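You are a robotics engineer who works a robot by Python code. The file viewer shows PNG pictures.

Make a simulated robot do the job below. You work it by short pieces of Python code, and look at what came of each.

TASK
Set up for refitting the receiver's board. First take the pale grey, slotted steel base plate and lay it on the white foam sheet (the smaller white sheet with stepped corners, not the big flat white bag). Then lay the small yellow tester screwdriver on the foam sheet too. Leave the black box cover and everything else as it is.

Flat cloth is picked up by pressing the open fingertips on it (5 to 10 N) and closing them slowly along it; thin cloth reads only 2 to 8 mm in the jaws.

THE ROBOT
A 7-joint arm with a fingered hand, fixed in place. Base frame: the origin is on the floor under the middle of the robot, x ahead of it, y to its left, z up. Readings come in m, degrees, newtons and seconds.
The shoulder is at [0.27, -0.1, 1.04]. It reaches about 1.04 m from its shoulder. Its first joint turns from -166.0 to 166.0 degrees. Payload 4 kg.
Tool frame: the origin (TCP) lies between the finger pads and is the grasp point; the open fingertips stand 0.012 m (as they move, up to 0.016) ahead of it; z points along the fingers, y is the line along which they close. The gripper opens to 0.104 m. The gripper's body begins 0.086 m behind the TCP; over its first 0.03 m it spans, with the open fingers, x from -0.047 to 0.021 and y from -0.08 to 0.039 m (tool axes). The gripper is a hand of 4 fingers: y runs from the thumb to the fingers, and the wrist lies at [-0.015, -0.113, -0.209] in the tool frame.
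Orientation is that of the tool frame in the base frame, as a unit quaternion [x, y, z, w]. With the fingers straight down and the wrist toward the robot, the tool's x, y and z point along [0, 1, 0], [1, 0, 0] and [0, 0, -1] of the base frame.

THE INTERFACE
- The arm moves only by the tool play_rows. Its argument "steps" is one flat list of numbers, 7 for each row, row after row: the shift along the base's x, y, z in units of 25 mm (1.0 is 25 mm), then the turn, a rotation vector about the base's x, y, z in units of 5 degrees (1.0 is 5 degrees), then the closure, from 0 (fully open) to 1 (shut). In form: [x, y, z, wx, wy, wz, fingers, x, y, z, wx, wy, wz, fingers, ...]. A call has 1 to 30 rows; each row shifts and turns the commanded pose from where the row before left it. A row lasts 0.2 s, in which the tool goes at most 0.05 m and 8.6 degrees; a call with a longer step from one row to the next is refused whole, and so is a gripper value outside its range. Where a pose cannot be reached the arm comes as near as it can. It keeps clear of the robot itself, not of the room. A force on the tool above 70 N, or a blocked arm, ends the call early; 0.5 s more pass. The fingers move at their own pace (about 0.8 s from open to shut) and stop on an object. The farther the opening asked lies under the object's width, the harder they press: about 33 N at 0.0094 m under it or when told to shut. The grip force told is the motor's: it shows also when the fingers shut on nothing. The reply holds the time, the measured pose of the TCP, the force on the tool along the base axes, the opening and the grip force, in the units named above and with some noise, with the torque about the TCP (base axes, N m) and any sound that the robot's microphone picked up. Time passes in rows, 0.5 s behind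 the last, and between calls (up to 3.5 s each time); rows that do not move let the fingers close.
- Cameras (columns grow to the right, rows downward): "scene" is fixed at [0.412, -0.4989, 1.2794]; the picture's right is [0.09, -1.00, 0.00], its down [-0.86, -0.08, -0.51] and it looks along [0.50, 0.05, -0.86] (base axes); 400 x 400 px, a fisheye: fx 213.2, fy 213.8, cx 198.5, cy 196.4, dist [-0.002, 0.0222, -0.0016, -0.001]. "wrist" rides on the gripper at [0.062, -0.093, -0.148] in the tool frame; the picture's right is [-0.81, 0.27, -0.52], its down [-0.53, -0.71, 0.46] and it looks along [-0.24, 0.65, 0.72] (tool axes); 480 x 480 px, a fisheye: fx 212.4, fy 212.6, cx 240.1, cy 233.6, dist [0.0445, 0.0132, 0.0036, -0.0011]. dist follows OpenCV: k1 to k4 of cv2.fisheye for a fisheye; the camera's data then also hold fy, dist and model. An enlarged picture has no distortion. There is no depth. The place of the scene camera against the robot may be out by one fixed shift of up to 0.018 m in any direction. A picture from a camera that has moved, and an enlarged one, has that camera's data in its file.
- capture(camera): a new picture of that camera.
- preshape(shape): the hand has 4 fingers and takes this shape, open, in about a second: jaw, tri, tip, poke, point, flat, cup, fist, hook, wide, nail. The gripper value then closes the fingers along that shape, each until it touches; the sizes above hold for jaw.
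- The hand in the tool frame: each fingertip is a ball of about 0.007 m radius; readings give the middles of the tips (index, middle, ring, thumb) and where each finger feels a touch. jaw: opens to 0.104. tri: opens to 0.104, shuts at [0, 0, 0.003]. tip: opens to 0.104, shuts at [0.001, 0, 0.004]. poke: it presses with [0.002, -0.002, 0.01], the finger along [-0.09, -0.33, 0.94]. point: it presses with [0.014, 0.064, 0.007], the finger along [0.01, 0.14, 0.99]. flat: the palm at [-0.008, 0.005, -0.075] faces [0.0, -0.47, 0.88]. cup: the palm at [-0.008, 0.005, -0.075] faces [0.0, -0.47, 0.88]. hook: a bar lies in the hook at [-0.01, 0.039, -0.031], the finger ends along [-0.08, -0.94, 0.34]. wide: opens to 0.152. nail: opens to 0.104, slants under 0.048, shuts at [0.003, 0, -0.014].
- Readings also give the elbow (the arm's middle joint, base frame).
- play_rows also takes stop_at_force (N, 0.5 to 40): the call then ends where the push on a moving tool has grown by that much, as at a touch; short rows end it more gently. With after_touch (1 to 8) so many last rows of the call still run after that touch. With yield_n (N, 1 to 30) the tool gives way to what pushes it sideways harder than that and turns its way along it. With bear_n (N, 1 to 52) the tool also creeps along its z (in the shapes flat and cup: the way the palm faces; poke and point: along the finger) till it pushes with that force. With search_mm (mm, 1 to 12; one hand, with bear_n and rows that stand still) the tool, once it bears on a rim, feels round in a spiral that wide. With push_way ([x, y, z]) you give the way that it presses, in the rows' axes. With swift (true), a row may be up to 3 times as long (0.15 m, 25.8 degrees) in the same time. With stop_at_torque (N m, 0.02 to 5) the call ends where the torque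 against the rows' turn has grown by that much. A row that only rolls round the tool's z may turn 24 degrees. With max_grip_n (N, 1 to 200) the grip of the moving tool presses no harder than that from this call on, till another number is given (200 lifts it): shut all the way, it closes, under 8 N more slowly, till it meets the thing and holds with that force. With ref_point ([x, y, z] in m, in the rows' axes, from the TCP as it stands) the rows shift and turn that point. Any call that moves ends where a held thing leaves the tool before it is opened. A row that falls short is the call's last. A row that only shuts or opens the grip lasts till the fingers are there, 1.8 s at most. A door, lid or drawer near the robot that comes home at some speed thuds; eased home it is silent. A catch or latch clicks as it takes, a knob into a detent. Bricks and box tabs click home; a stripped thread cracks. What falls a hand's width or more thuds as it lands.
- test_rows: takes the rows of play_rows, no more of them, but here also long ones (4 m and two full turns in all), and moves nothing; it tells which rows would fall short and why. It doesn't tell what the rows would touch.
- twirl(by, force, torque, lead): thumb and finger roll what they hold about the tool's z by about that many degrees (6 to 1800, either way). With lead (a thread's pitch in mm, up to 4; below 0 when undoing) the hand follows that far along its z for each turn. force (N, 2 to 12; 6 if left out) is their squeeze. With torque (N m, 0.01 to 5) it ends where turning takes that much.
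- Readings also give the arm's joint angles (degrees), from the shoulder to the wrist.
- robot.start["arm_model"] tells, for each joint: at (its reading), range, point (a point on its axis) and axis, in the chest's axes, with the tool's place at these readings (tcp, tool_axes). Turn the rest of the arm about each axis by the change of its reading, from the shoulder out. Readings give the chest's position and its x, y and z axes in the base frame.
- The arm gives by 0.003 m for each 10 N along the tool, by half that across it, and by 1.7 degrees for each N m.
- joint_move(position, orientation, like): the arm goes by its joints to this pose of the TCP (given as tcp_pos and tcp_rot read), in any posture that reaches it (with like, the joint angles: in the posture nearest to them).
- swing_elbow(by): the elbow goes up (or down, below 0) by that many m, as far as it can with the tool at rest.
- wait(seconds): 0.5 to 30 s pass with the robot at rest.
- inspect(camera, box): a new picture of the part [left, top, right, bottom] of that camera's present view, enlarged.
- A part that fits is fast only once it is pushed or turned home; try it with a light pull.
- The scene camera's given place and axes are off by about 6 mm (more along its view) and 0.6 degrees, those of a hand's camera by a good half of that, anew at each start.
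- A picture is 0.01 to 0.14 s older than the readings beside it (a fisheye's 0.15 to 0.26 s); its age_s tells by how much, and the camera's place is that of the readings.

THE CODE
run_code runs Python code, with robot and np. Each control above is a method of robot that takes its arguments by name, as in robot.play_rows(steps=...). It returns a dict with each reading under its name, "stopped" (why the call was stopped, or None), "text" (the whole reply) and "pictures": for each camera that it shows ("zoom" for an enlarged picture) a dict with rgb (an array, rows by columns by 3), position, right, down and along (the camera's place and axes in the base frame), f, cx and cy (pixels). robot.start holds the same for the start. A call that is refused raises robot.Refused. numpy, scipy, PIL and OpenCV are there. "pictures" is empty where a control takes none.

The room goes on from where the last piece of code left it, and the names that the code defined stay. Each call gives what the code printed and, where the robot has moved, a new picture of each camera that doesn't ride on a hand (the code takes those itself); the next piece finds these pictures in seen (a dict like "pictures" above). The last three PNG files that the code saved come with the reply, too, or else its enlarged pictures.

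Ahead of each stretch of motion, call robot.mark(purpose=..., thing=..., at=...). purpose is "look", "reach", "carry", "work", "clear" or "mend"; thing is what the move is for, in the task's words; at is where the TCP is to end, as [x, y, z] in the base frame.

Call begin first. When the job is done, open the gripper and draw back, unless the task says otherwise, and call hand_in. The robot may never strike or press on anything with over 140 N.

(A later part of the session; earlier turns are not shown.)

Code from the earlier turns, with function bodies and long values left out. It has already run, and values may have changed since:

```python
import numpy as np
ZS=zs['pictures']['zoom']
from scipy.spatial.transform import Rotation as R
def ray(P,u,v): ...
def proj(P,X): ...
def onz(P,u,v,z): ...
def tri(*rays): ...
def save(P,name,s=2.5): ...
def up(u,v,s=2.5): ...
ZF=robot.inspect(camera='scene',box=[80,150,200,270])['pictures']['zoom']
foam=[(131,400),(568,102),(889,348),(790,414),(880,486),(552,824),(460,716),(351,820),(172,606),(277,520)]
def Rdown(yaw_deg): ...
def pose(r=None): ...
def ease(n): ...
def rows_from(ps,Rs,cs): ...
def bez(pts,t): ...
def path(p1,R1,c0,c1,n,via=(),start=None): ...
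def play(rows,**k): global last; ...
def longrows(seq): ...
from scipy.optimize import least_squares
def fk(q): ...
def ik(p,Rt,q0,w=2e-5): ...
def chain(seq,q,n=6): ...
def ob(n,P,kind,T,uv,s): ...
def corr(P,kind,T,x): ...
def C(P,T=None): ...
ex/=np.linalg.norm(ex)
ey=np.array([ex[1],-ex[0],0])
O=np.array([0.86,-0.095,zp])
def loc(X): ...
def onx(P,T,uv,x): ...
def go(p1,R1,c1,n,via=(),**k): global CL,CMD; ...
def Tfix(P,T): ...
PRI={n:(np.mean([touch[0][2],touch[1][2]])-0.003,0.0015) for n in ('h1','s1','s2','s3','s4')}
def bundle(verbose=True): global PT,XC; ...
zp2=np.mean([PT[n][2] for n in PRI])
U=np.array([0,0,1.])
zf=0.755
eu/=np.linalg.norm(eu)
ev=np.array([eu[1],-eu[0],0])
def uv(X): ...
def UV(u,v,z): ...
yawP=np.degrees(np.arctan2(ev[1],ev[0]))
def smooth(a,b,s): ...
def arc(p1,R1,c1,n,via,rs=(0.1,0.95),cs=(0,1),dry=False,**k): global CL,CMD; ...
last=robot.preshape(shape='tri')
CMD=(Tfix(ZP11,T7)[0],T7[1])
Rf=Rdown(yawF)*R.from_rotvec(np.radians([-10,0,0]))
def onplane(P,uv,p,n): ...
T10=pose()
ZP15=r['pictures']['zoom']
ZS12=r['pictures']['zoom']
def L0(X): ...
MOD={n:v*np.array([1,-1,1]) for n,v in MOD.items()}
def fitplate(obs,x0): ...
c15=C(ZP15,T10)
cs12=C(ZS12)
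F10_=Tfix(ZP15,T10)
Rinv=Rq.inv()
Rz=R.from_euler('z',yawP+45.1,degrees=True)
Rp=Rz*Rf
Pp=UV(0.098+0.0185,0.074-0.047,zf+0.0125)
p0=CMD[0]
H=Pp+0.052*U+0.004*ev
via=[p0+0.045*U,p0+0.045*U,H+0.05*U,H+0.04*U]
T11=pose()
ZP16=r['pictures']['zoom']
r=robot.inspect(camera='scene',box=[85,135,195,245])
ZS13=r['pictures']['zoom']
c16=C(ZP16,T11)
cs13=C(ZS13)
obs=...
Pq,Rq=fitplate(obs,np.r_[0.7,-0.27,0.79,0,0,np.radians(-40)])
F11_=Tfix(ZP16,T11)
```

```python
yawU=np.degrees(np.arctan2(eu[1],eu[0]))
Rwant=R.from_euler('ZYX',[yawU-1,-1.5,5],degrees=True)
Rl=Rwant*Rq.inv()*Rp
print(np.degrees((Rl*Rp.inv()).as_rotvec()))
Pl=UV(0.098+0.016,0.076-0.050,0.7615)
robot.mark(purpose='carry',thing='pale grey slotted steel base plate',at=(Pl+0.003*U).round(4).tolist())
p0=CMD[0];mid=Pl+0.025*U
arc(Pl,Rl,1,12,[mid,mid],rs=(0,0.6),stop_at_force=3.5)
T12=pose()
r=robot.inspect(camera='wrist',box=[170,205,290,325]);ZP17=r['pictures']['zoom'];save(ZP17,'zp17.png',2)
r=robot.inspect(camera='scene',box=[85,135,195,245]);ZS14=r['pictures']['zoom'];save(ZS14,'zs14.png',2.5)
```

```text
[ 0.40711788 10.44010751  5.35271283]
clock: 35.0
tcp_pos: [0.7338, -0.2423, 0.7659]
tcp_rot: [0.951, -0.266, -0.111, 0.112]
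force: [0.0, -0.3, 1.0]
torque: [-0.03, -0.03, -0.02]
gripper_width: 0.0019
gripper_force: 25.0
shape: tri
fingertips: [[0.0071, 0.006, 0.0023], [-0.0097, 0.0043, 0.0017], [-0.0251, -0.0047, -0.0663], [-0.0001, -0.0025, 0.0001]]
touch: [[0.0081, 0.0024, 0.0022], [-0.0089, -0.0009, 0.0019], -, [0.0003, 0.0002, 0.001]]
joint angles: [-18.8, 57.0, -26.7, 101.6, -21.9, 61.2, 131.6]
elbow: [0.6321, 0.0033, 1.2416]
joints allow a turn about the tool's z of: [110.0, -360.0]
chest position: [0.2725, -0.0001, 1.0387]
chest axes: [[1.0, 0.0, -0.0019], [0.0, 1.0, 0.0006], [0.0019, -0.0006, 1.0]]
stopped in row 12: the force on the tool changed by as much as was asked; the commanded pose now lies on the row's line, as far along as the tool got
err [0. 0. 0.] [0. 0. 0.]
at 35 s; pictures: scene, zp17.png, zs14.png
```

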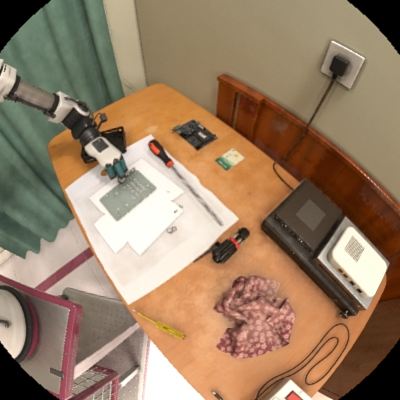

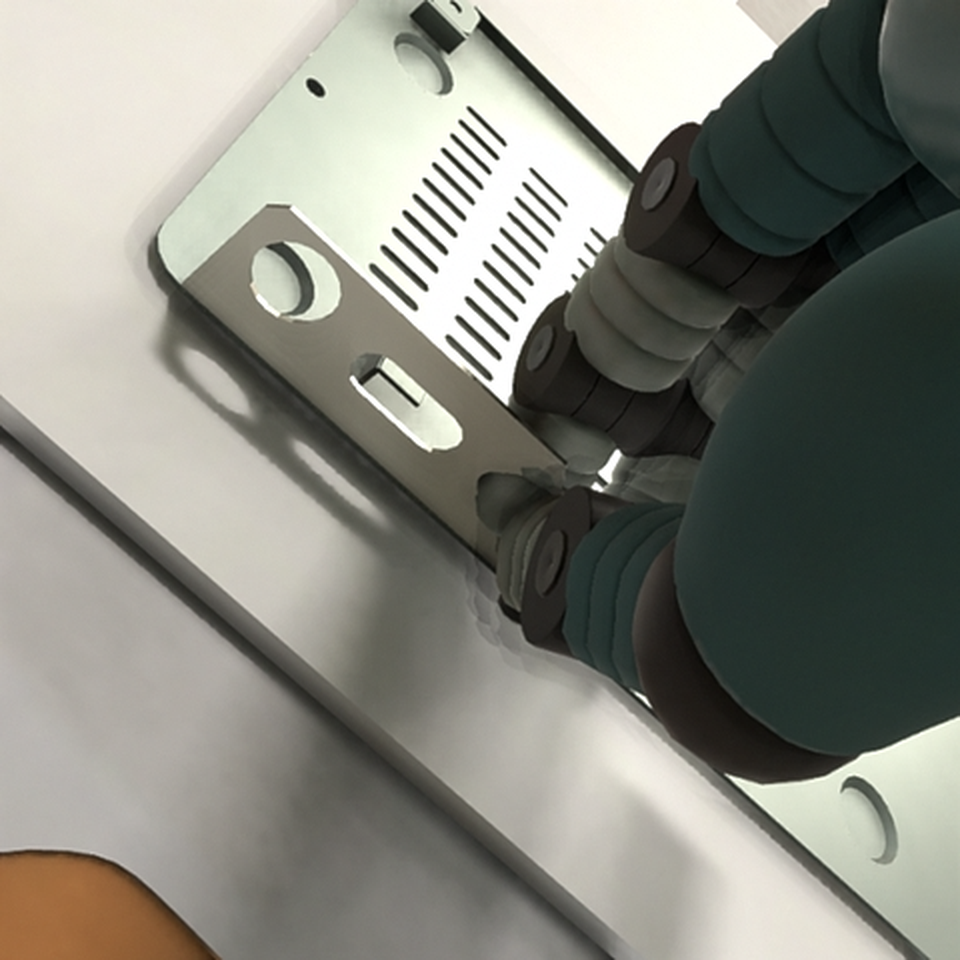

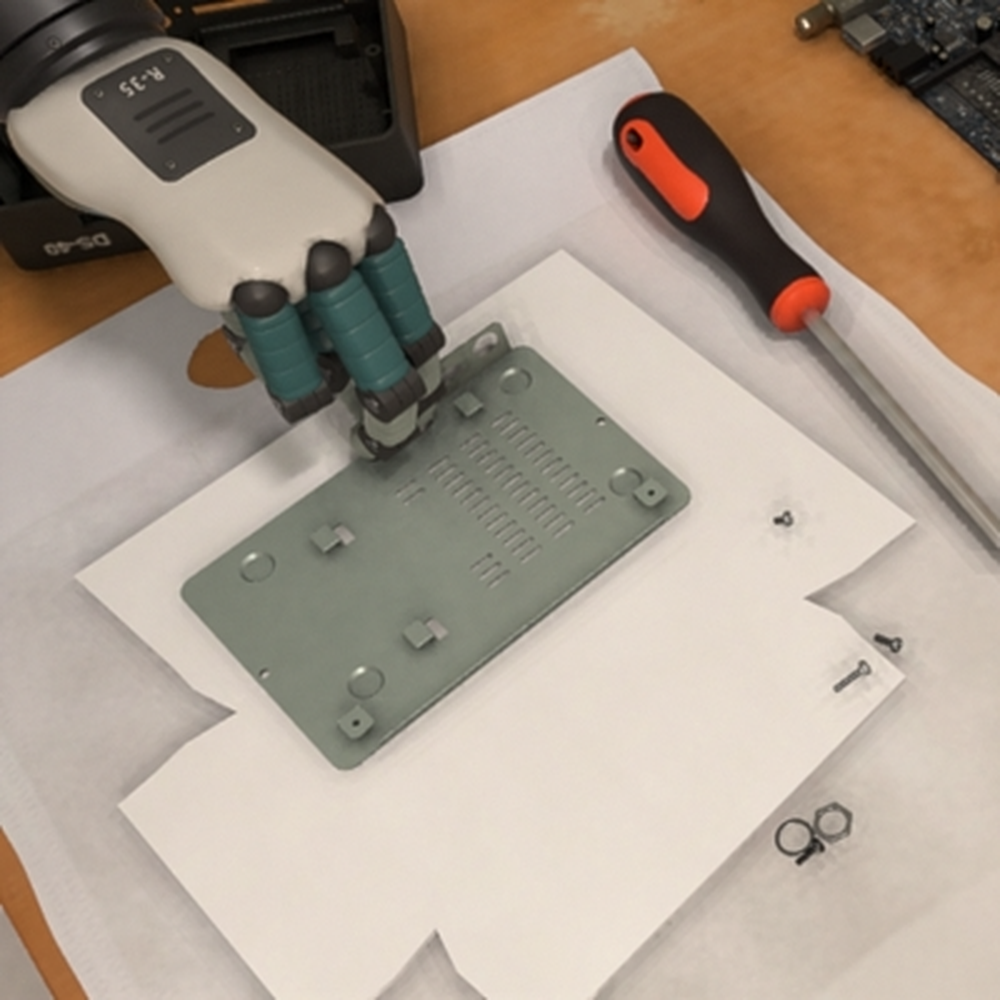

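```python
for n in ('F0','F5','F6','F7','F8','F9'): PRI[n]=(0.753,0.0012)
PRI['bag']=(0.751,0.001)
bundle(False)
r=robot.inspect(camera='scene',box=[132,298,192,358]);ZT2=r['pictures']['zoom'];save(ZT2,'zt2.png',2.5);print(r['text'])
S=seen['scene']
print('stand',[onz(C(S),*p,0.89).round(3) for p in [(80,306),(70,398),(2,278)]],proj(C(S),[0.27,-0.1,0.896]))
print(PT['ttip'],PT['bag'])
```

```text
scene [-0.0148  0.0005 -0.0116] [-0.39 -0.04 -0.66] wrist [ 0.0039  0.0024 -0.0047] [0.83 0.25 0.13]
4.08 times; it has an f, cx and cy of its own
stand [array([ 0.368, -0.284,  0.89 ]), array([ 0.18 , -0.285,  0.89 ]), array([ 0.367, -0.053,  0.89 ])] [  3.97317773 324.68340813]
[ 0.37747766 -0.35008233  0.75759615] [ 0.38820471 -0.33500816  0.75100889]
at 35 s; pictures: zt2.png
```

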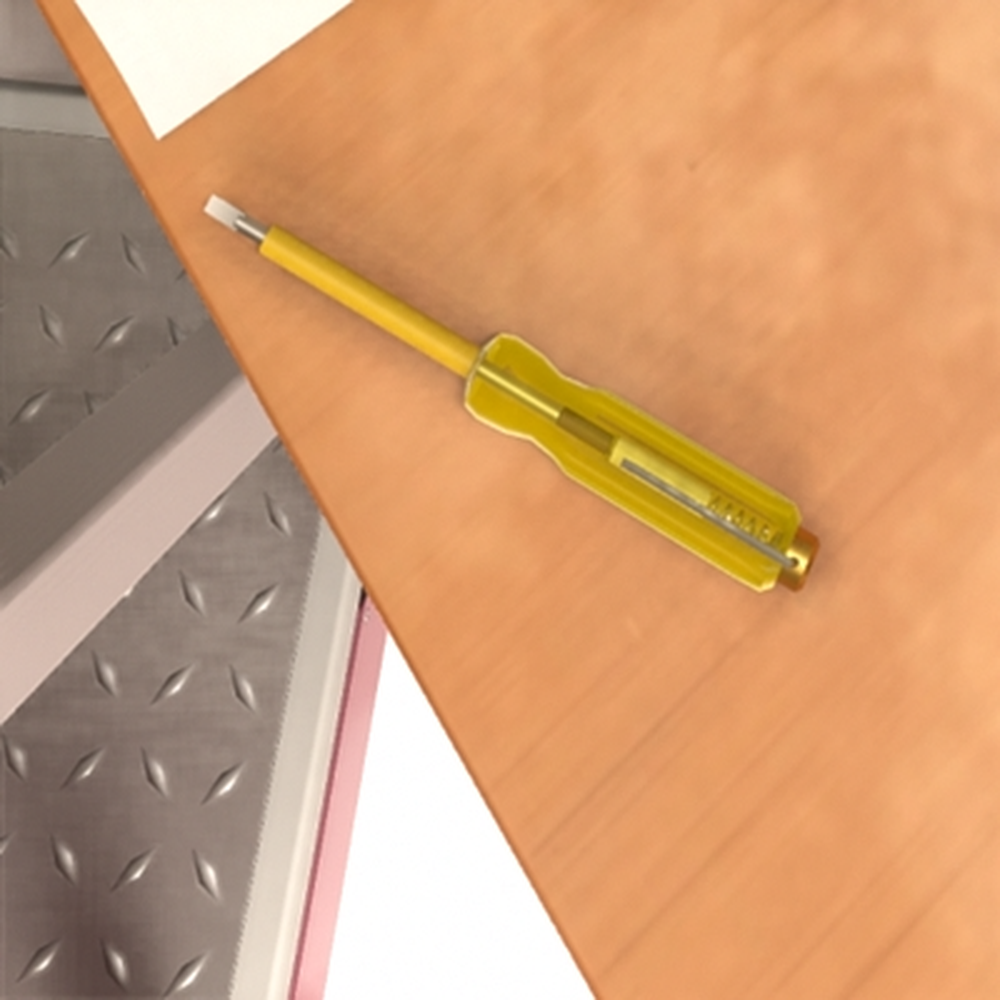

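```python
ct=C(ZT2);zc=0.758
P_=lambda p,z=zc: onz(ct,*up(*p),z)
tip,h0,h1_,cap=P_((208,203)),P_((476,366)),P_((787,548)),P_((810,563))
ta=tip-cap;Lt=np.linalg.norm(ta);ta/=Lt;tb=np.array([-ta[1],ta[0],0])
print(tip,cap,Lt,np.degrees(np.arctan2(ta[1],ta[0])))
def tl(X): return np.array([(X-cap)@ta,(X-cap)@tb]).round(4)
for n,p in dict(h0=(476,366),h1=(787,548),s1=(604,391),s2=(562,467),s3=(795,503),s4=(758,588),n1=(562,376),n2=(528,438),b1=(520,338),b2=(478,418)).items(): print(n,tl(P_(p)))
print('clip',tl(P_((622,461),.767)),tl(P_((790,562),.767)))
print('table edge',[tl(P_(p,0.75)) for p in ((150,200),(380,610),(595,990))])
yawT=np.degrees(np.arctan2(tb[1],tb[0]));print(yawT)
Rt=Rdown(yawT)*R.from_rotvec(np.radians([-2,0,0]))
GT=cap+0.042*ta;GT[2]=0.7605;print(GT)
CMD=(Tfix(ZP17,T12)[0],T12[1]);print(CMD[0])
save_cmd=CMD
rel=CMD[0]+0.03*U
CMD=(rel,CMD[1]);HT=GT+0.04*U
via=[rel+0.07*U,HT+0.09*U+[0.06,0.03,0],HT+0.06*U]
CL=0.72
p0,R0=save_cmd
rows=rows_from([p0,rel,(rel+HT)/2+0.06*U,HT,GT],[R0,R0,Rdown(-165),Rt,Rt],[0.7]*5)
print(robot.test_rows(steps=rows)['text'])
CMD=save_cmd;CL=1
```

```text
[ 0.37797896 -0.34997788  0.758     ] [ 0.33023466 -0.47655036  0.758     ] 0.13527789926858852 69.33306521998409
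h0 [0.0726 0.0004]
h1 [ 0.0049 -0.0002]
s1 [ 0.0481 -0.0067]
s2 [0.0494 0.007 ]
s3 [ 0.0067 -0.0068]
s4 [0.007  0.0074]
n1 [ 0.0567 -0.0053]
n2 [0.0575 0.0059]
b1 [ 0.0672 -0.0071]
b2 [0.0678 0.0073]
clip [0.0389 0.0001] [0.0034 0.0002]
table edge [array([0.1483, 0.0057]), array([0.0699, 0.0416]), array([0.0067, 0.0703])]
159.3330652199841
[ 0.34505793 -0.43725315  0.7605    ]
[ 0.73366271 -0.24091297  0.76686001]
every row is in reach
fingertips at the last pose, as now bent (base frame): [[0.337, -0.443, 0.757], [0.345, -0.428, 0.758], [0.36, -0.417, 0.826], [0.347, -0.439, 0.76]]
at 35 s; pictures: scene
```

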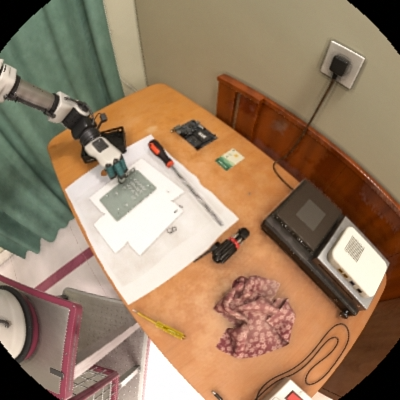

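```python
p0,R0=CMD
rel=p0+0.04*U
robot.mark(purpose='clear',thing='pale grey slotted steel base plate',at=rel.round(4).tolist())
dz=[0,0,0.001,0.004,0.012,0.025,0.04]
cs=[1,0.92,0.85,0.79,0.74,0.72,0.70]
rows=rows_from([p0+z*U for z in dz],[R0]*len(dz),cs)
play(rows);CMD=(rel,R0);CL=0.70
print('touch',last.get('touch'))
GT=cap+0.040*ta;GT[2]=0.7605;HT=GT+0.038*U
if not last['stopped'] and not last.get('touch'):
    robot.mark(purpose='reach',thing='small yellow tester screwdriver',at=GT.round(4).tolist())
    via=[rel+0.05*U+0.03*ev,HT+0.09*U+[0.08,0.03,0],HT+0.05*U]
    arc(HT,Rt,0.68,19,via,rs=(0.02,0.92))
    T13=pose()
    r=robot.inspect(camera='wrist',box=[160,220,300,360]);ZP18=r['pictures']['zoom'];save(ZP18,'zp18.png',2)
    r=robot.inspect(camera='scene',box=[85,135,195,245]);ZS15=r['pictures']['zoom'];save(ZS15,'zs15.png',2.5)
    r=robot.inspect(camera='scene',box=[132,298,192,358]);ZT3=r['pictures']['zoom'];save(ZT3,'zt3.png',2.5)
```

```text
clock: 37.1
tcp_pos: [0.7331, -0.2423, 0.8083]
tcp_rot: [0.951, -0.266, -0.111, 0.112]
force: [-0.2, -0.7, 0.0]
torque: [0.03, -0.02, 0.0]
gripper_width: 0.0303
gripper_force: 0.0
shape: tri
fingertips: [[0.0091, 0.022, 0.0039], [-0.0088, 0.0218, 0.0037], [-0.0249, -0.0067, -0.0547], [-0.0006, -0.0238, 0.003]]
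joint angles: [-19.8, 52.4, -28.1, 103.0, -22.4, 63.7, 129.7]
elbow: [0.6143, 0.0062, 1.2704]
joints allow a turn about the tool's z of: [110.0, -360.0]
chest position: [0.2725, -0.0001, 1.0387]
chest axes: [[1.0, 0.0, -0.0019], [0.0, 1.0, 0.0006], [0.0019, -0.0006, 1.0]]
touch None
clock: 41.4
tcp_pos: [0.3459, -0.4403, 0.7983]
tcp_rot: [-0.569, 0.822, 0.014, -0.009]
force: [0.1, 0.2, -0.3]
torque: [0.01, -0.01, 0.02]
gripper_width: 0.0324
gripper_force: 0.2
shape: tri
fingertips: [[0.0089, 0.0233, 0.0042], [-0.0089, 0.0233, 0.0042], [-0.0249, -0.0067, -0.0547], [-0.0003, -0.0246, 0.0031]]
joint angles: [27.0, 45.5, -42.6, 129.4, 2.5, 43.0, 130.9]
elbow: [0.5442, -0.2716, 1.3175]
joints allow a turn about the tool's z of: [130.0, -50.0]
chest position: [0.2715, -0.0014, 1.0385]
chest axes: [[1.0, -0.0001, -0.0016], [0.0001, 1.0, 0.0017], [0.0016, -0.0017, 1.0]]
err [ 0.0015 -0.0012 -0.0002] [ 0.03 -0.11  0.05]
at 41 s; pictures: scene, zp18.png, zs15.png, zt3.png
```

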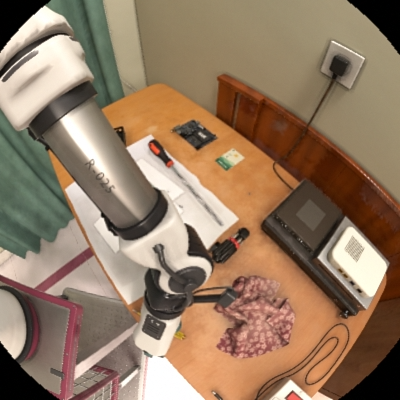

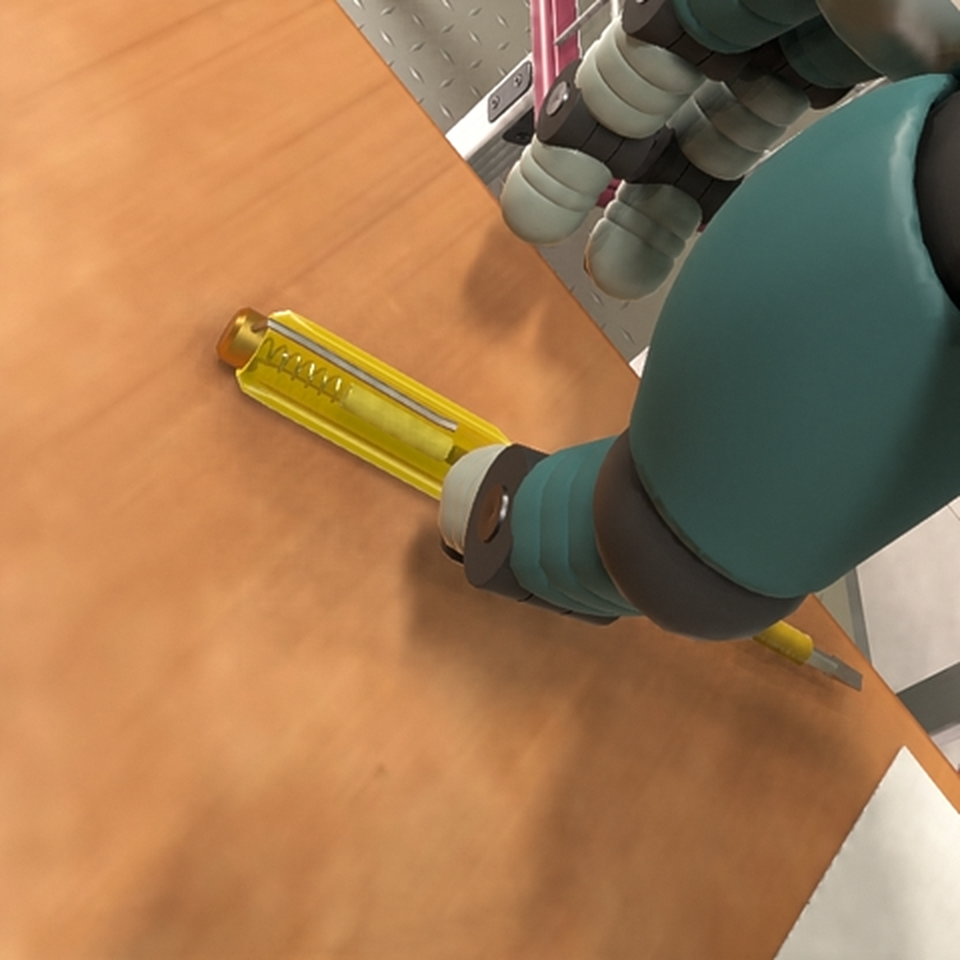

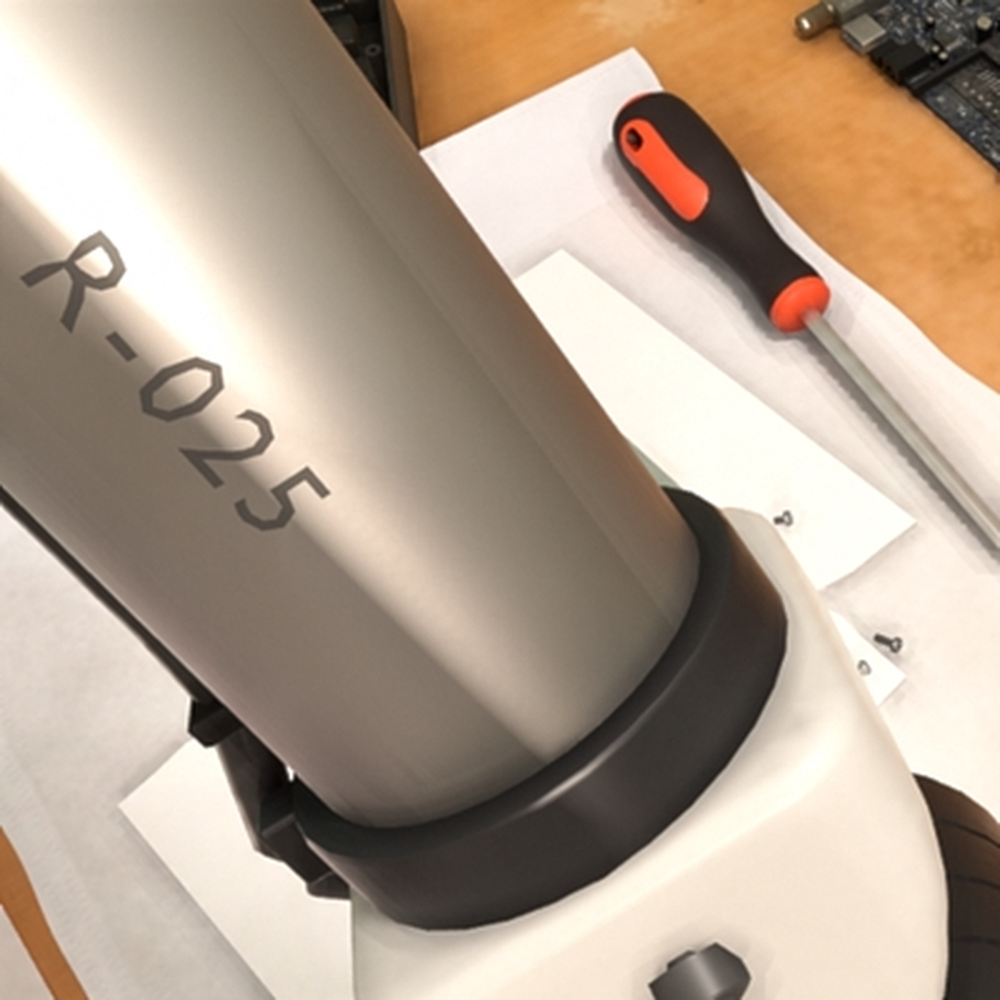

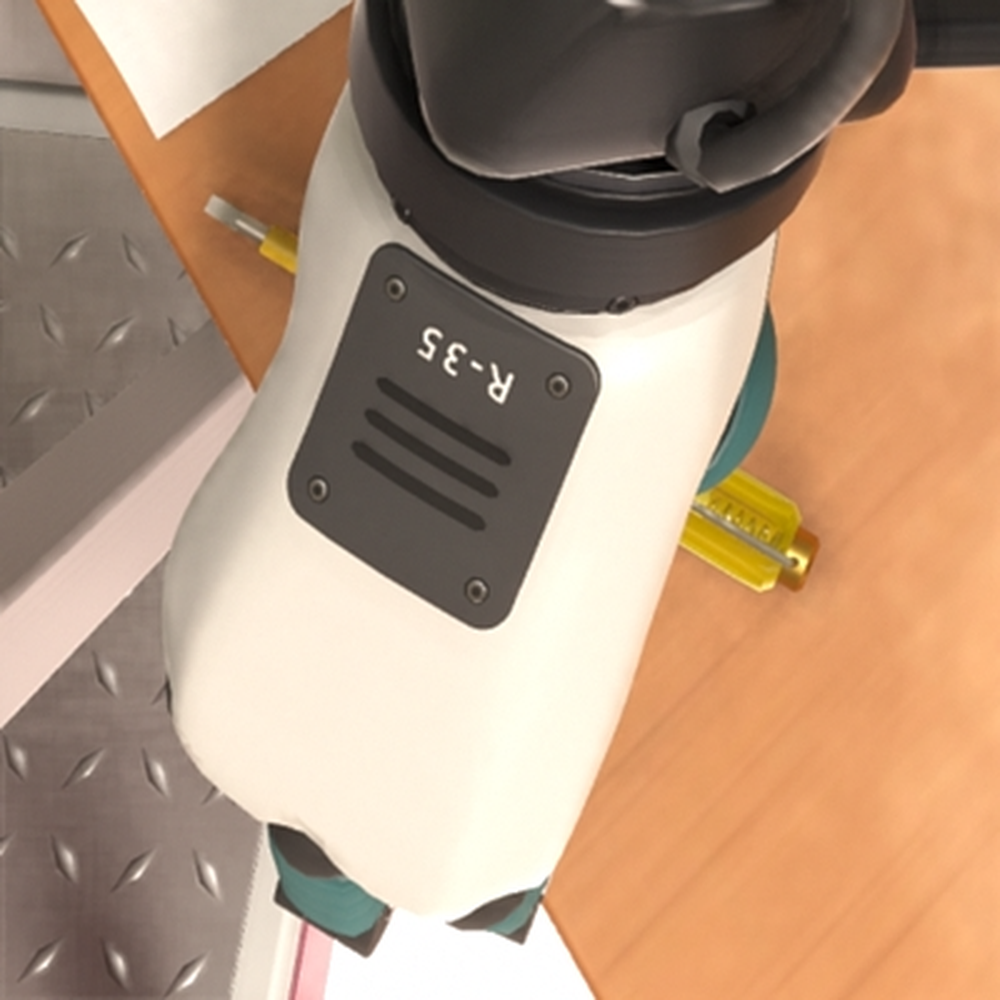

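```python
c18=C(ZP18,T13);F13_=Tfix(ZP18,T13)
for n,pw,ps_ in (('tip',(861,682),(208,203)),('cap',(229,335),(812,563)),('bag',(904,746),(159,139)),('clip end',(456,427),(622,461)),('sleeve',(808,653),(266,241))):
    X,er=tri(ray(c18,*up(*pw,2)),ray(ct,*up(*ps_)));print(n,X.round(4),tl(X),np.round(er,4),'on z',tl(onz(c18,*up(*pw,2),0.757)))
print('sides',[tl(onz(c18,*up(*p,2),0.757)) for p in ((295,315),(500,436),(245,393),(436,497))])
print('tcp',F13_[0],tl(F13_[0]),tl(CMD[0]),[tl(F13_[0]+F13_[1].apply(t)) for t in last['fingertips']])
for t in last['fingertips'][:2]: print((proj(c18,F13_[0]+F13_[1].apply(t))*2+.5).round(0))
```

```text
tip [ 0.3805 -0.3466  0.7479] [ 0.1394 -0.0012] [0.003 0.003] on z [ 0.1331 -0.0081]
cap [ 0.3287 -0.4748  0.737 ] [0.0011 0.002 ] [0.0017 0.0017] on z [-0.0003 -0.0083]
bag [ 0.3909 -0.3319  0.7421] [ 0.1567 -0.0057] [0.0031 0.0031] on z [ 0.1445 -0.015 ]
clip end [ 0.344  -0.4373  0.7516] [0.0415 0.001 ] [0.0021 0.0021] on z [ 0.0411 -0.0031]
sleeve [ 0.3755 -0.3599  0.7485] [ 0.1251 -0.0012] [0.0034 0.0034] on z [ 0.1202 -0.0081]
sides [array([0.0078, 0.0004]), array([ 0.0493, -0.0005]), array([ 0.0061, -0.0154]), array([ 0.0419, -0.0156])]
tcp [ 0.34651373 -0.44127013  0.79644528] [ 0.0388 -0.0028] [0.04 0.  ] [array([0.0298, 0.0206]), array([0.0476, 0.0207]), array([ 0.0636, -0.0113]), array([ 0.0391, -0.0273])]
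[549. 201.]
[638. 256.]
at 41 s; pictures: none, as the robot has not moved
```

```python
GT=cap+0.040*ta-0.0055*tb;GT[2]=0.750
GTc=GT+0.5*(CMD[0]-F13_[0])*[1,1,0]
robot.mark(purpose='reach',thing='small yellow tester screwdriver',at=[float(GT[0]),float(GT[1]),0.759])
mid=GTc+0.035*U
arc(GTc,Rt,0.65,9,[mid],cs=(0,0.4),stop_at_force=3.5)
T14=pose()
r=robot.inspect(camera='wrist',box=[170,205,310,345]);ZP19=r['pictures']['zoom'];save(ZP19,'zp19.png',2)
F14_=Tfix(ZP19,T14);print(F14_[0],tl(F14_[0]))
```

```text
clock: 43.8
tcp_pos: [0.3499, -0.4406, 0.7629]
tcp_rot: [-0.569, 0.822, 0.013, -0.009]
force: [1.1, -0.7, 2.7]
torque: [-0.05, -0.08, -0.01]
gripper_width: 0.0359
gripper_force: 0.0
shape: tri
fingertips: [[0.0092, 0.0251, 0.0041], [-0.008, 0.0251, 0.004], [-0.0249, -0.0067, -0.0547], [0.0004, -0.0259, 0.0027]]
touch: [-, -, -, [0.004, -0.0301, 0.0121]]
joint angles: [28.7, 49.9, -39.6, 128.4, 5.4, 39.7, 130.7]
elbow: [0.5602, -0.2869, 1.2904]
joints allow a turn about the tool's z of: [130.0, -60.0]
chest position: [0.2715, -0.0013, 1.0385]
chest axes: [[1.0, 0.0, -0.0016], [0.0, 1.0, 0.0017], [0.0016, -0.0017, 1.0]]
stopped in row 7: the force on the tool changed by as much as was asked; the commanded pose now lies on the row's line, as far along as the tool got
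err [0. 0. 0.] [0. 0. 0.]
[ 0.35063635 -0.44107501  0.76252202] [ 0.0404 -0.0066]
at 44 s; pictures: scene, zp19.png
```

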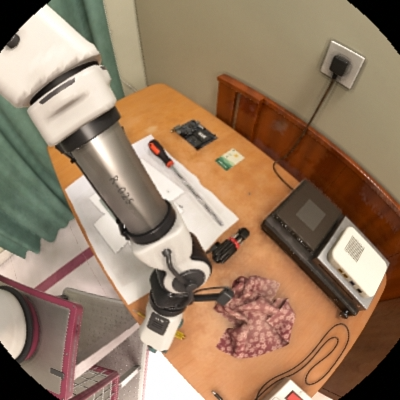

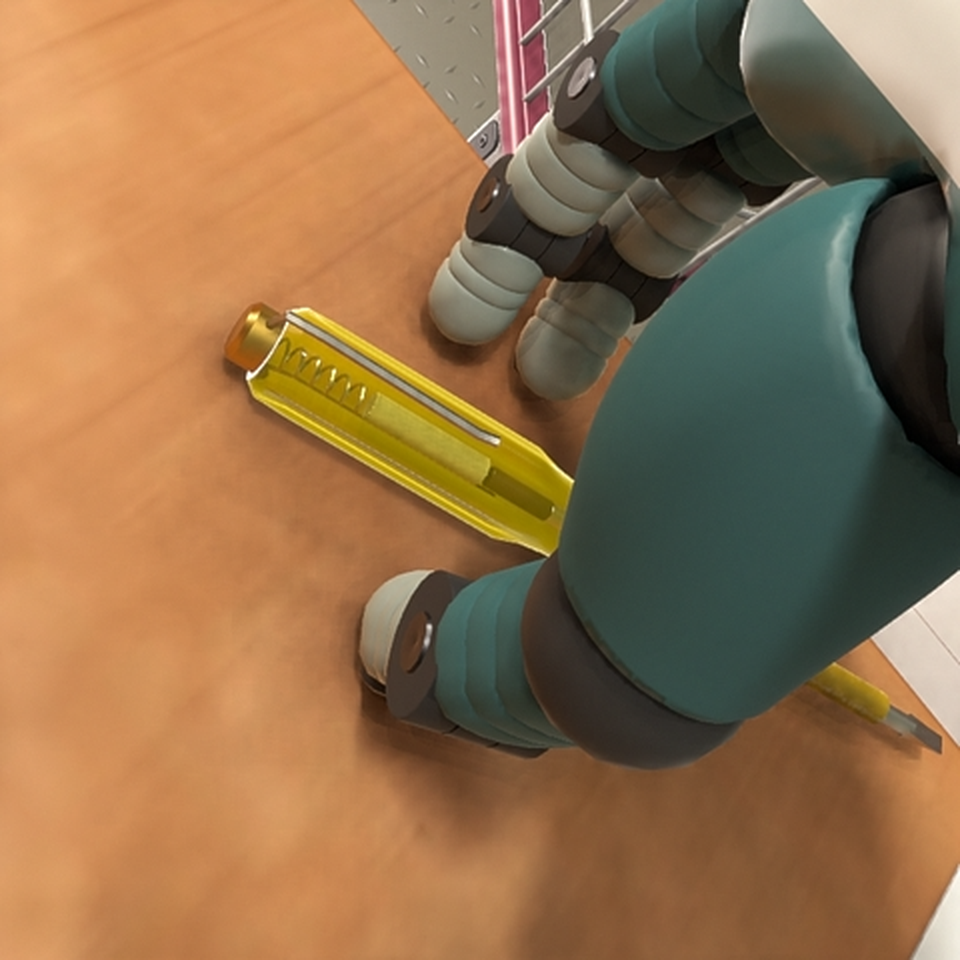

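```python
c19=C(ZP19,T14)
def tt_(p,z=0.7566): return F14_[1].inv().apply(onz(c19,*up(*p,2),z)-F14_[0]).round(4)
print('cap',tt_((236,331)),'tip',tt_((941,745)),'sides',tt_((310,312)),tt_((540,449)),tt_((254,398)),tt_((495,537)))
for t in last['fingertips'][:2]: print((proj(c19,F14_[0]+F14_[1].apply(t))*2+.5).round(0))
yc=np.mean([tt_((540,449))[1],tt_((495,537))[1]]);print(yc)
```

```text
cap [0.0392 0.0002 0.0059] tip [-0.0963  0.0002  0.0059] sides [0.0308 0.0092 0.0062] [-0.011   0.0094  0.0062] [ 0.0329 -0.0074  0.0057] [-0.0078 -0.0075  0.0057]
[469. 298.]
[557. 352.]
0.0009500000000000003
at 44 s; pictures: none, as the robot has not moved
```

```python
p0=F14_[0].copy();R0=Rt
Rt2=Rt*R.from_rotvec(np.radians([2.5,0,0]))
dz=[0,-0.0008,-0.0016,-0.0022,-0.0024,-0.0024,-0.0024]
cs=[0.65,0.72,0.79,0.85,0.91,1,1]
Rs=[R0,Rt*R.from_rotvec(np.radians([1.25,0,0]))]+[Rt2]*5
rows=rows_from([p0+z*U for z in dz],Rs,cs)
play(rows,max_grip_n=8);CMD=(p0+dz[-1]*U,Rt2);CL=1
T15=pose()
r=robot.inspect(camera='wrist',box=[190,230,270,310]);ZP20=r['pictures']['zoom'];save(ZP20,'zp20.png',2)
F15_=Tfix(ZP20,T15);print(F15_[0])
print([(F15_[0]+F15_[1].apply(t)).round(4)[2] for t in last['fingertips']],[(F15_[0]+F15_[1].apply(t)).round(4)[2] for t in last.get('touch',[]) if t is not None])
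```

```text
clock: 46.1
tcp_pos: [0.3495, -0.4401, 0.7612]
tcp_rot: [-0.569, 0.823, -0.003, 0.005]
force: [-0.4, -1.1, 0.0]
mean force: [-0.3, -0.21, 0.71]
torque: [0.01, 0.03, 0.02]
gripper_width: 0.016
gripper_force: 8.2
shape: tri
fingertips: [[0.0076, 0.0131, 0.0043], [-0.0083, 0.0131, 0.0023], [-0.0254, -0.0067, -0.0635], [0.0002, -0.011, 0.0016]]
touch: [[0.0073, 0.0076, 0.0039], [-0.0096, 0.0079, 0.0037], -, [0.0, -0.0055, 0.0022]]
joint angles: [29.9, 48.7, -39.0, 129.6, 6.3, 37.4, 129.5]
elbow: [0.5516, -0.2921, 1.2962]
joints allow a turn about the tool's z of: [140.0, -50.0]
chest position: [0.2715, -0.0014, 1.0385]
chest axes: [[1.0, 0.0, -0.0016], [0.0, 1.0, 0.0018], [0.0016, -0.0018, 1.0]]
[ 0.35074229 -0.44046163  0.76204735]
[np.float64(0.7576), np.float64(0.7596), np.float64(0.8257), np.float64(0.7606)] [np.float64(0.758), np.float64(0.7583), np.float64(0.7599)]
at 46 s; pictures: scene, zp20.png
```

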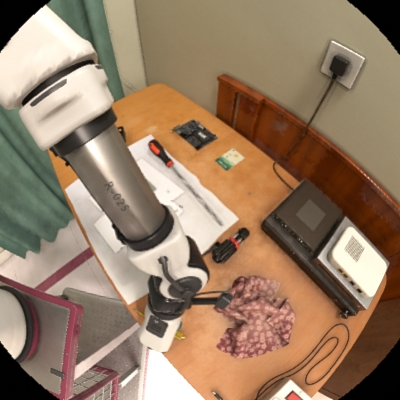

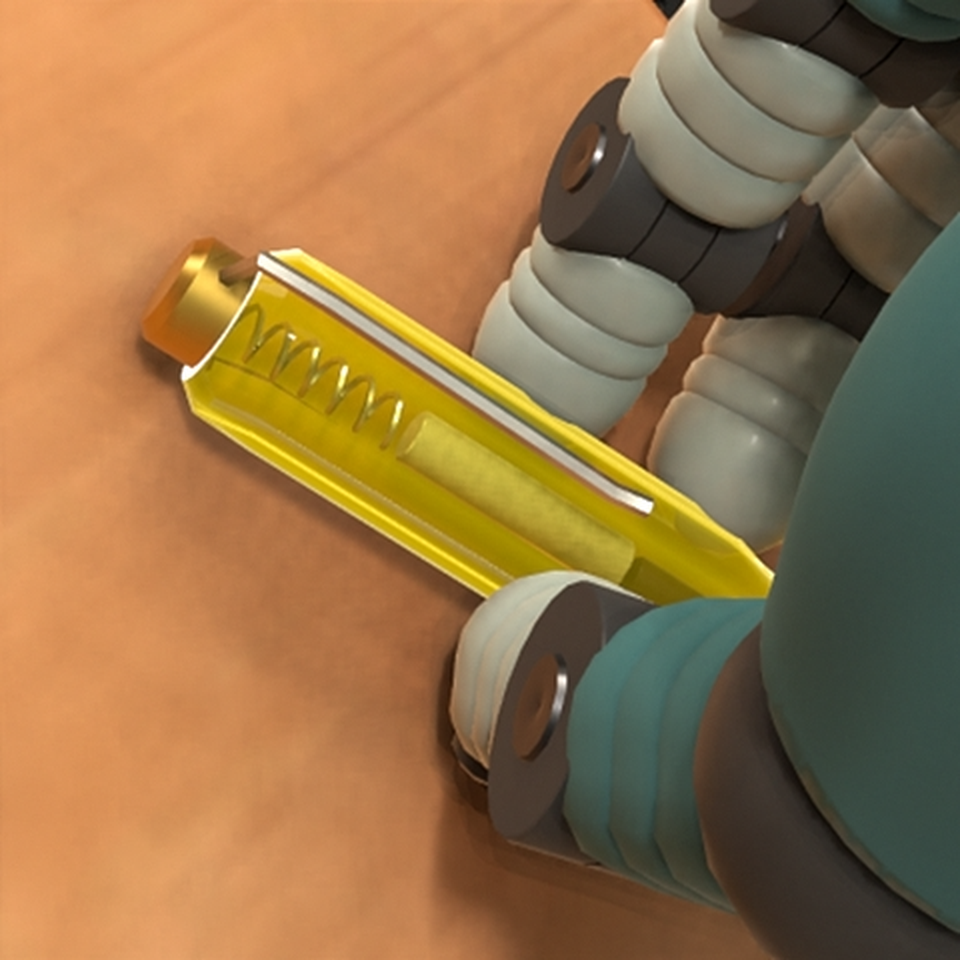

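```python
cZF=C(ZF)
FO=np.array([onz(cZF,*up(*p),0.753) for p in foam])
eu=FO[1]-FO[0];eu/=np.linalg.norm(eu);ev=np.array([eu[1],-eu[0],0]);FOo=FO[0].copy()
yawP=np.degrees(np.arctan2(ev[1],ev[0]))
PTs=UV(0.110,0.174,0.765);print(PTs,yawP,[uv(x) for x in FO])
print('plate',[uv(onz(C(ZS14),*up(*p),0.755)) for p in ((176,588),(338,776),(697,497),(522,340))])
Rs_=R.from_euler('z',yawP-yawT,degrees=True)*Rt2
robot.mark(purpose='carry',thing='small yellow tester screwdriver',at=PTs.round(4).tolist())
p0=CMD[0]
dz=[0,0.003,0.009,0.017,0.024]
play(rows_from([p0+z*U for z in dz],[Rt2]*5,[1]*5));CMD=(p0+dz[-1]*U,Rt2)
T16=pose()
r=robot.inspect(camera='wrist',box=[170,205,310,345]);ZP21=r['pictures']['zoom'];save(ZP21,'zp21.png',2)
```

```text
[ 0.63609819 -0.35180107  0.765     ] -129.94378119043412 [array([0., 0.]), array([ 0.211, -0.   ]), array([0.223, 0.192]), array([0.175, 0.186]), array([0.178, 0.233]), array([0.014, 0.247]), array([0.015, 0.194]), array([-0.032,  0.198]), array([-0.034,  0.087]), array([0.011, 0.084])]
plate [array([0.023, 0.029]), array([0.023, 0.129]), array([0.174, 0.129]), array([0.173, 0.027])]
clock: 47.3
tcp_pos: [0.3493, -0.4402, 0.7879]
tcp_rot: [-0.569, 0.823, -0.003, 0.005]
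force: [-0.1, -0.4, -0.3]
torque: [0.03, 0.03, 0.0]
gripper_width: 0.0162
gripper_force: 7.0
shape: tri
fingertips: [[0.0076, 0.0131, 0.0043], [-0.0083, 0.0131, 0.0023], [-0.0258, -0.0046, -0.0651], [0.0002, -0.011, 0.0016]]
touch: [[0.0082, 0.0078, 0.0037], [-0.0092, 0.008, 0.0031], -, [0.0002, -0.0057, 0.0019]]
joint angles: [28.1, 45.5, -41.6, 130.1, 4.8, 40.1, 129.2]
elbow: [0.5412, -0.2776, 1.3139]
joints allow a turn about the tool's z of: [130.0, -50.0]
chest position: [0.2715, -0.0014, 1.0385]
chest axes: [[1.0, 0.0, -0.0016], [0.0, 1.0, 0.0017], [0.0016, -0.0017, 1.0]]
at 47 s; pictures: scene, zp21.png
```

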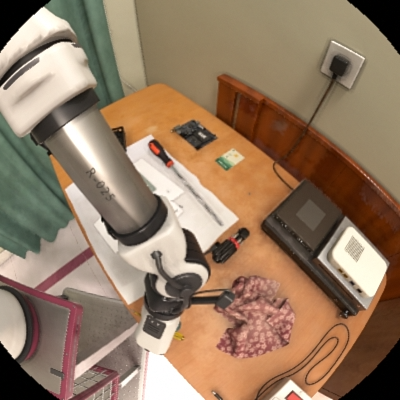

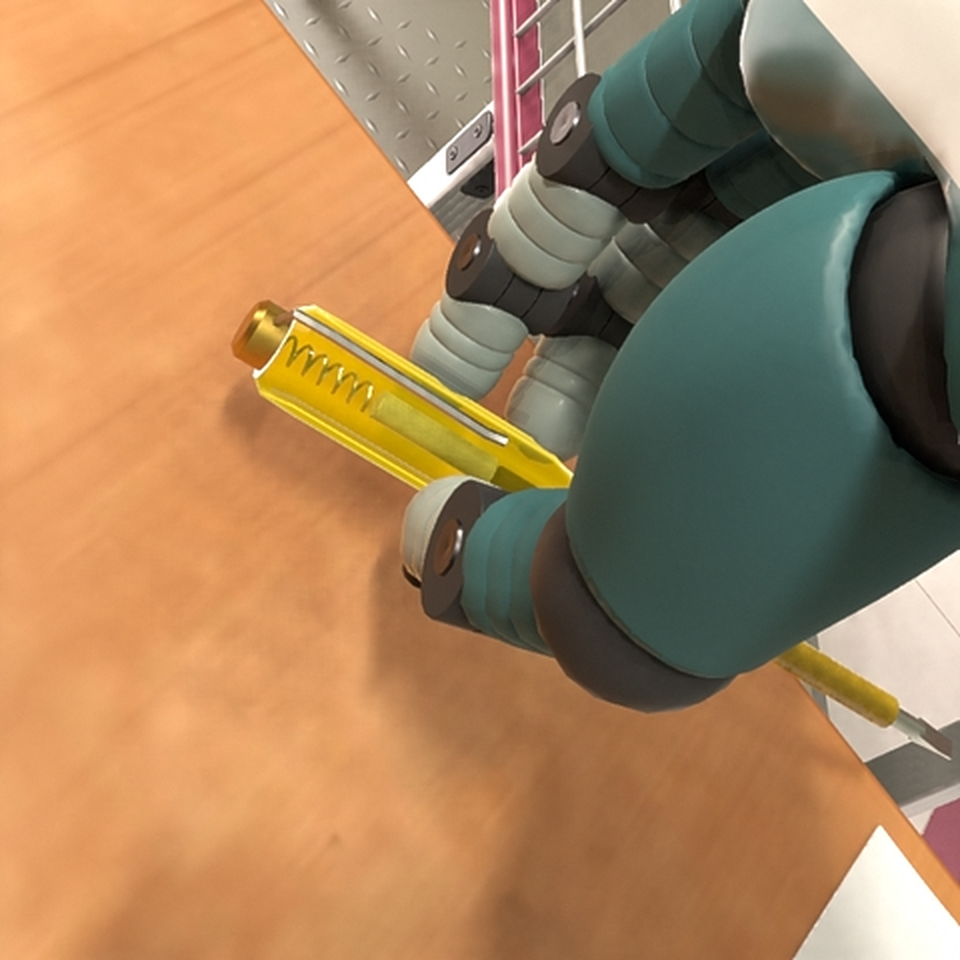

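```python
p0=CMD[0];H=PTs+0.014*U
via=[p0+0.035*U+[0.02,0,0],H+0.045*U+[-0.02,-0.005,0]]
arc(H,Rs_,1,17,via,rs=(0.05,0.92))
T17=pose()
r=robot.inspect(camera='wrist',box=[140,190,330,380]);ZP22=r['pictures']['zoom'];save(ZP22,'zp22.png',2)
r=robot.inspect(camera='scene',box=[80,150,200,270]);ZS16=r['pictures']['zoom'];save(ZS16,'zs16.png',2.5)
```

```text
clock: 51.0
tcp_pos: [0.6342, -0.3521, 0.7814]
tcp_rot: [0.939, -0.342, 0.003, -0.008]
force: [0.4, -0.4, -0.6]
torque: [0.03, 0.0, -0.01]
gripper_width: 0.015
gripper_force: 8.0
shape: tri
fingertips: [[0.0077, 0.0131, 0.003], [-0.0083, 0.0131, 0.0023], [-0.0251, -0.0033, -0.0667], [-0.0011, -0.0122, 0.0027]]
touch: [[0.0083, 0.0066, 0.0032], [-0.0096, 0.0079, 0.0026], -, [-0.0005, -0.0058, 0.0021]]
joint angles: [-8.9, 46.2, -35.9, 123.2, -17.1, 30.7, 125.3]
elbow: [0.597, -0.0743, 1.3108]
joints allow a turn about the tool's z of: [140.0, -360.0]
chest position: [0.2718, -0.0009, 1.0388]
chest axes: [[1.0, 0.0001, -0.0019], [0.0, 1.0, 0.001], [0.0019, -0.001, 1.0]]
err [-0.0019 -0.0003  0.0024] [ 0.36 -0.32 -0.08]
at 51 s; pictures: scene, zp22.png, zs16.png
```

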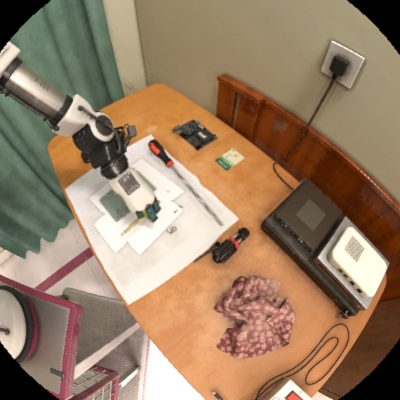

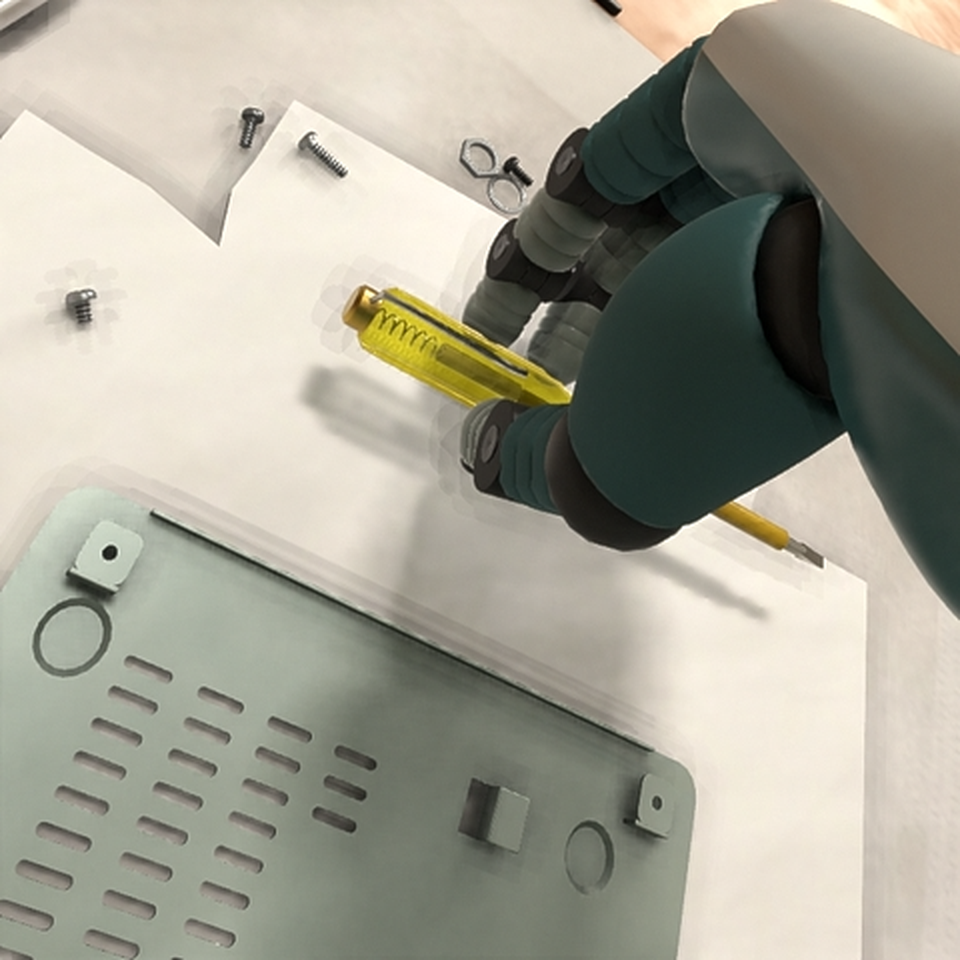

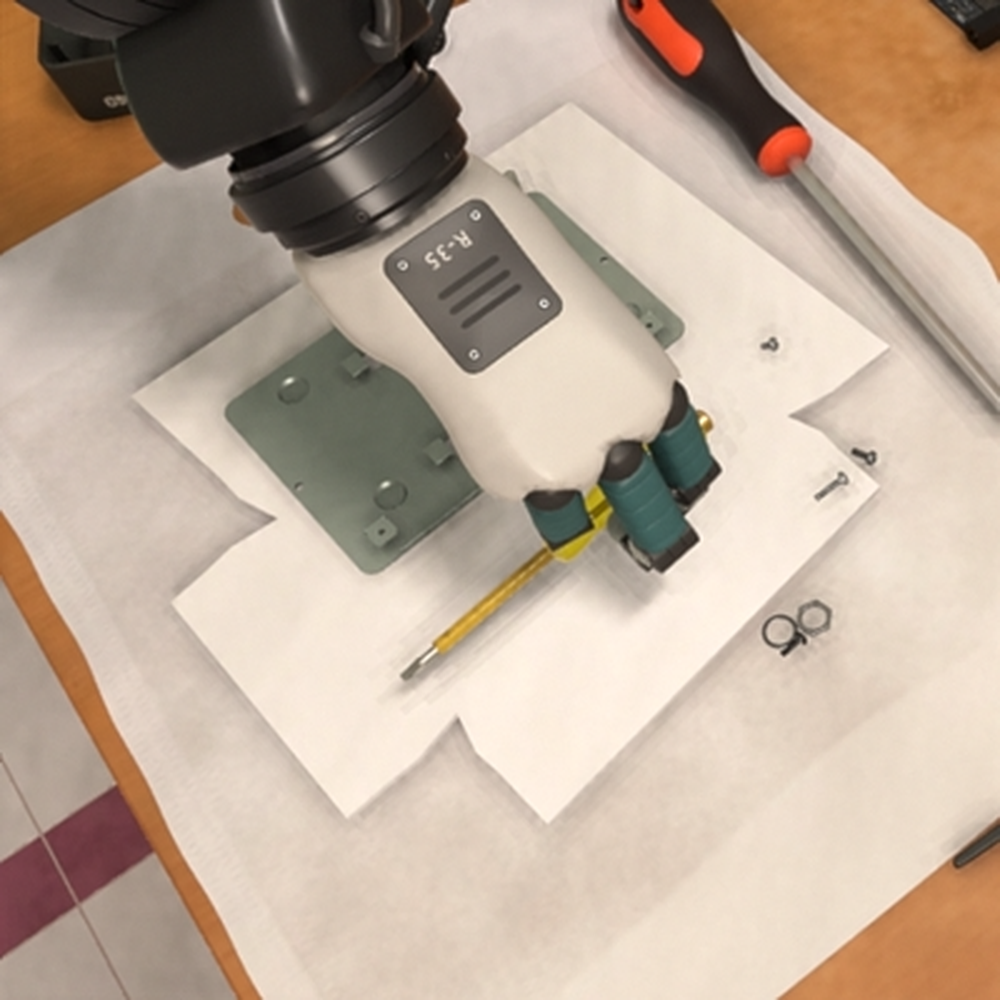

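```python
cs16=C(ZS16)
tp=uv(onz(cs16,*up(405,676),0.775));cp=uv(onz(cs16,*up(708,418),0.775));print(tp,cp)
du=0.022-tp[0];dv=0.171-(tp[1]+cp[1])/2;print(du,dv)
du,dv=np.clip([du,dv],-0.007,0.007)
Pd=CMD[0]+du*eu+dv*ev;Pd[2]=0.759
robot.mark(purpose='carry',thing='small yellow tester screwdriver',at=[float(Pd[0]),float(Pd[1]),0.765])
arc(Pd,Rs_,1,7,[Pd+0.016*U,Pd+0.016*U],stop_at_force=2.5)
T18=pose()
r=robot.inspect(camera='wrist',box=[140,190,330,380]);ZP23=r['pictures']['zoom'];save(ZP23,'zp23.png',2)
r=robot.inspect(camera='scene',box=[110,190,175,255]);ZS17=r['pictures']['zoom'];save(ZS17,'zs17.png',2.5)
print(Tfix(ZP23,T18)[0])
```

```text
[0.01 0.18] [0.146 0.177]
0.011999999999999999 -0.007499999999999979
clock: 52.9
tcp_pos: [0.6438, -0.3492, 0.7653]
tcp_rot: [0.939, -0.342, 0.003, -0.008]
force: [1.0, 0.0, 1.2]
torque: [0.04, -0.01, -0.01]
gripper_width: 0.0141
gripper_force: 7.7
shape: tri
fingertips: [[0.0077, 0.0131, 0.003], [-0.0083, 0.0131, 0.0023], [-0.0251, -0.0033, -0.0667], [0.0011, -0.0117, 0.0021]]
touch: [[0.0077, 0.0076, 0.003], [-0.0093, 0.0075, 0.0024], -, [0.0004, -0.006, 0.0017]]
joint angles: [-8.2, 48.3, -34.4, 121.6, -16.8, 30.4, 126.4]
elbow: [0.6072, -0.0747, 1.2956]
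joints allow a turn about the tool's z of: [140.0, -360.0]
chest position: [0.2718, -0.0009, 1.0388]
chest axes: [[1.0, 0.0, -0.0018], [0.0, 1.0, 0.0009], [0.0018, -0.0009, 1.0]]
stopped in row 7: the force on the tool changed by as much as was asked; the commanded pose now lies on the row's line, as far along as the tool got
err [0. 0. 0.] [0. 0. 0.]
[ 0.64392908 -0.34914474  0.76554881]
at 53 s; pictures: scene, zp23.png, zs17.png
```

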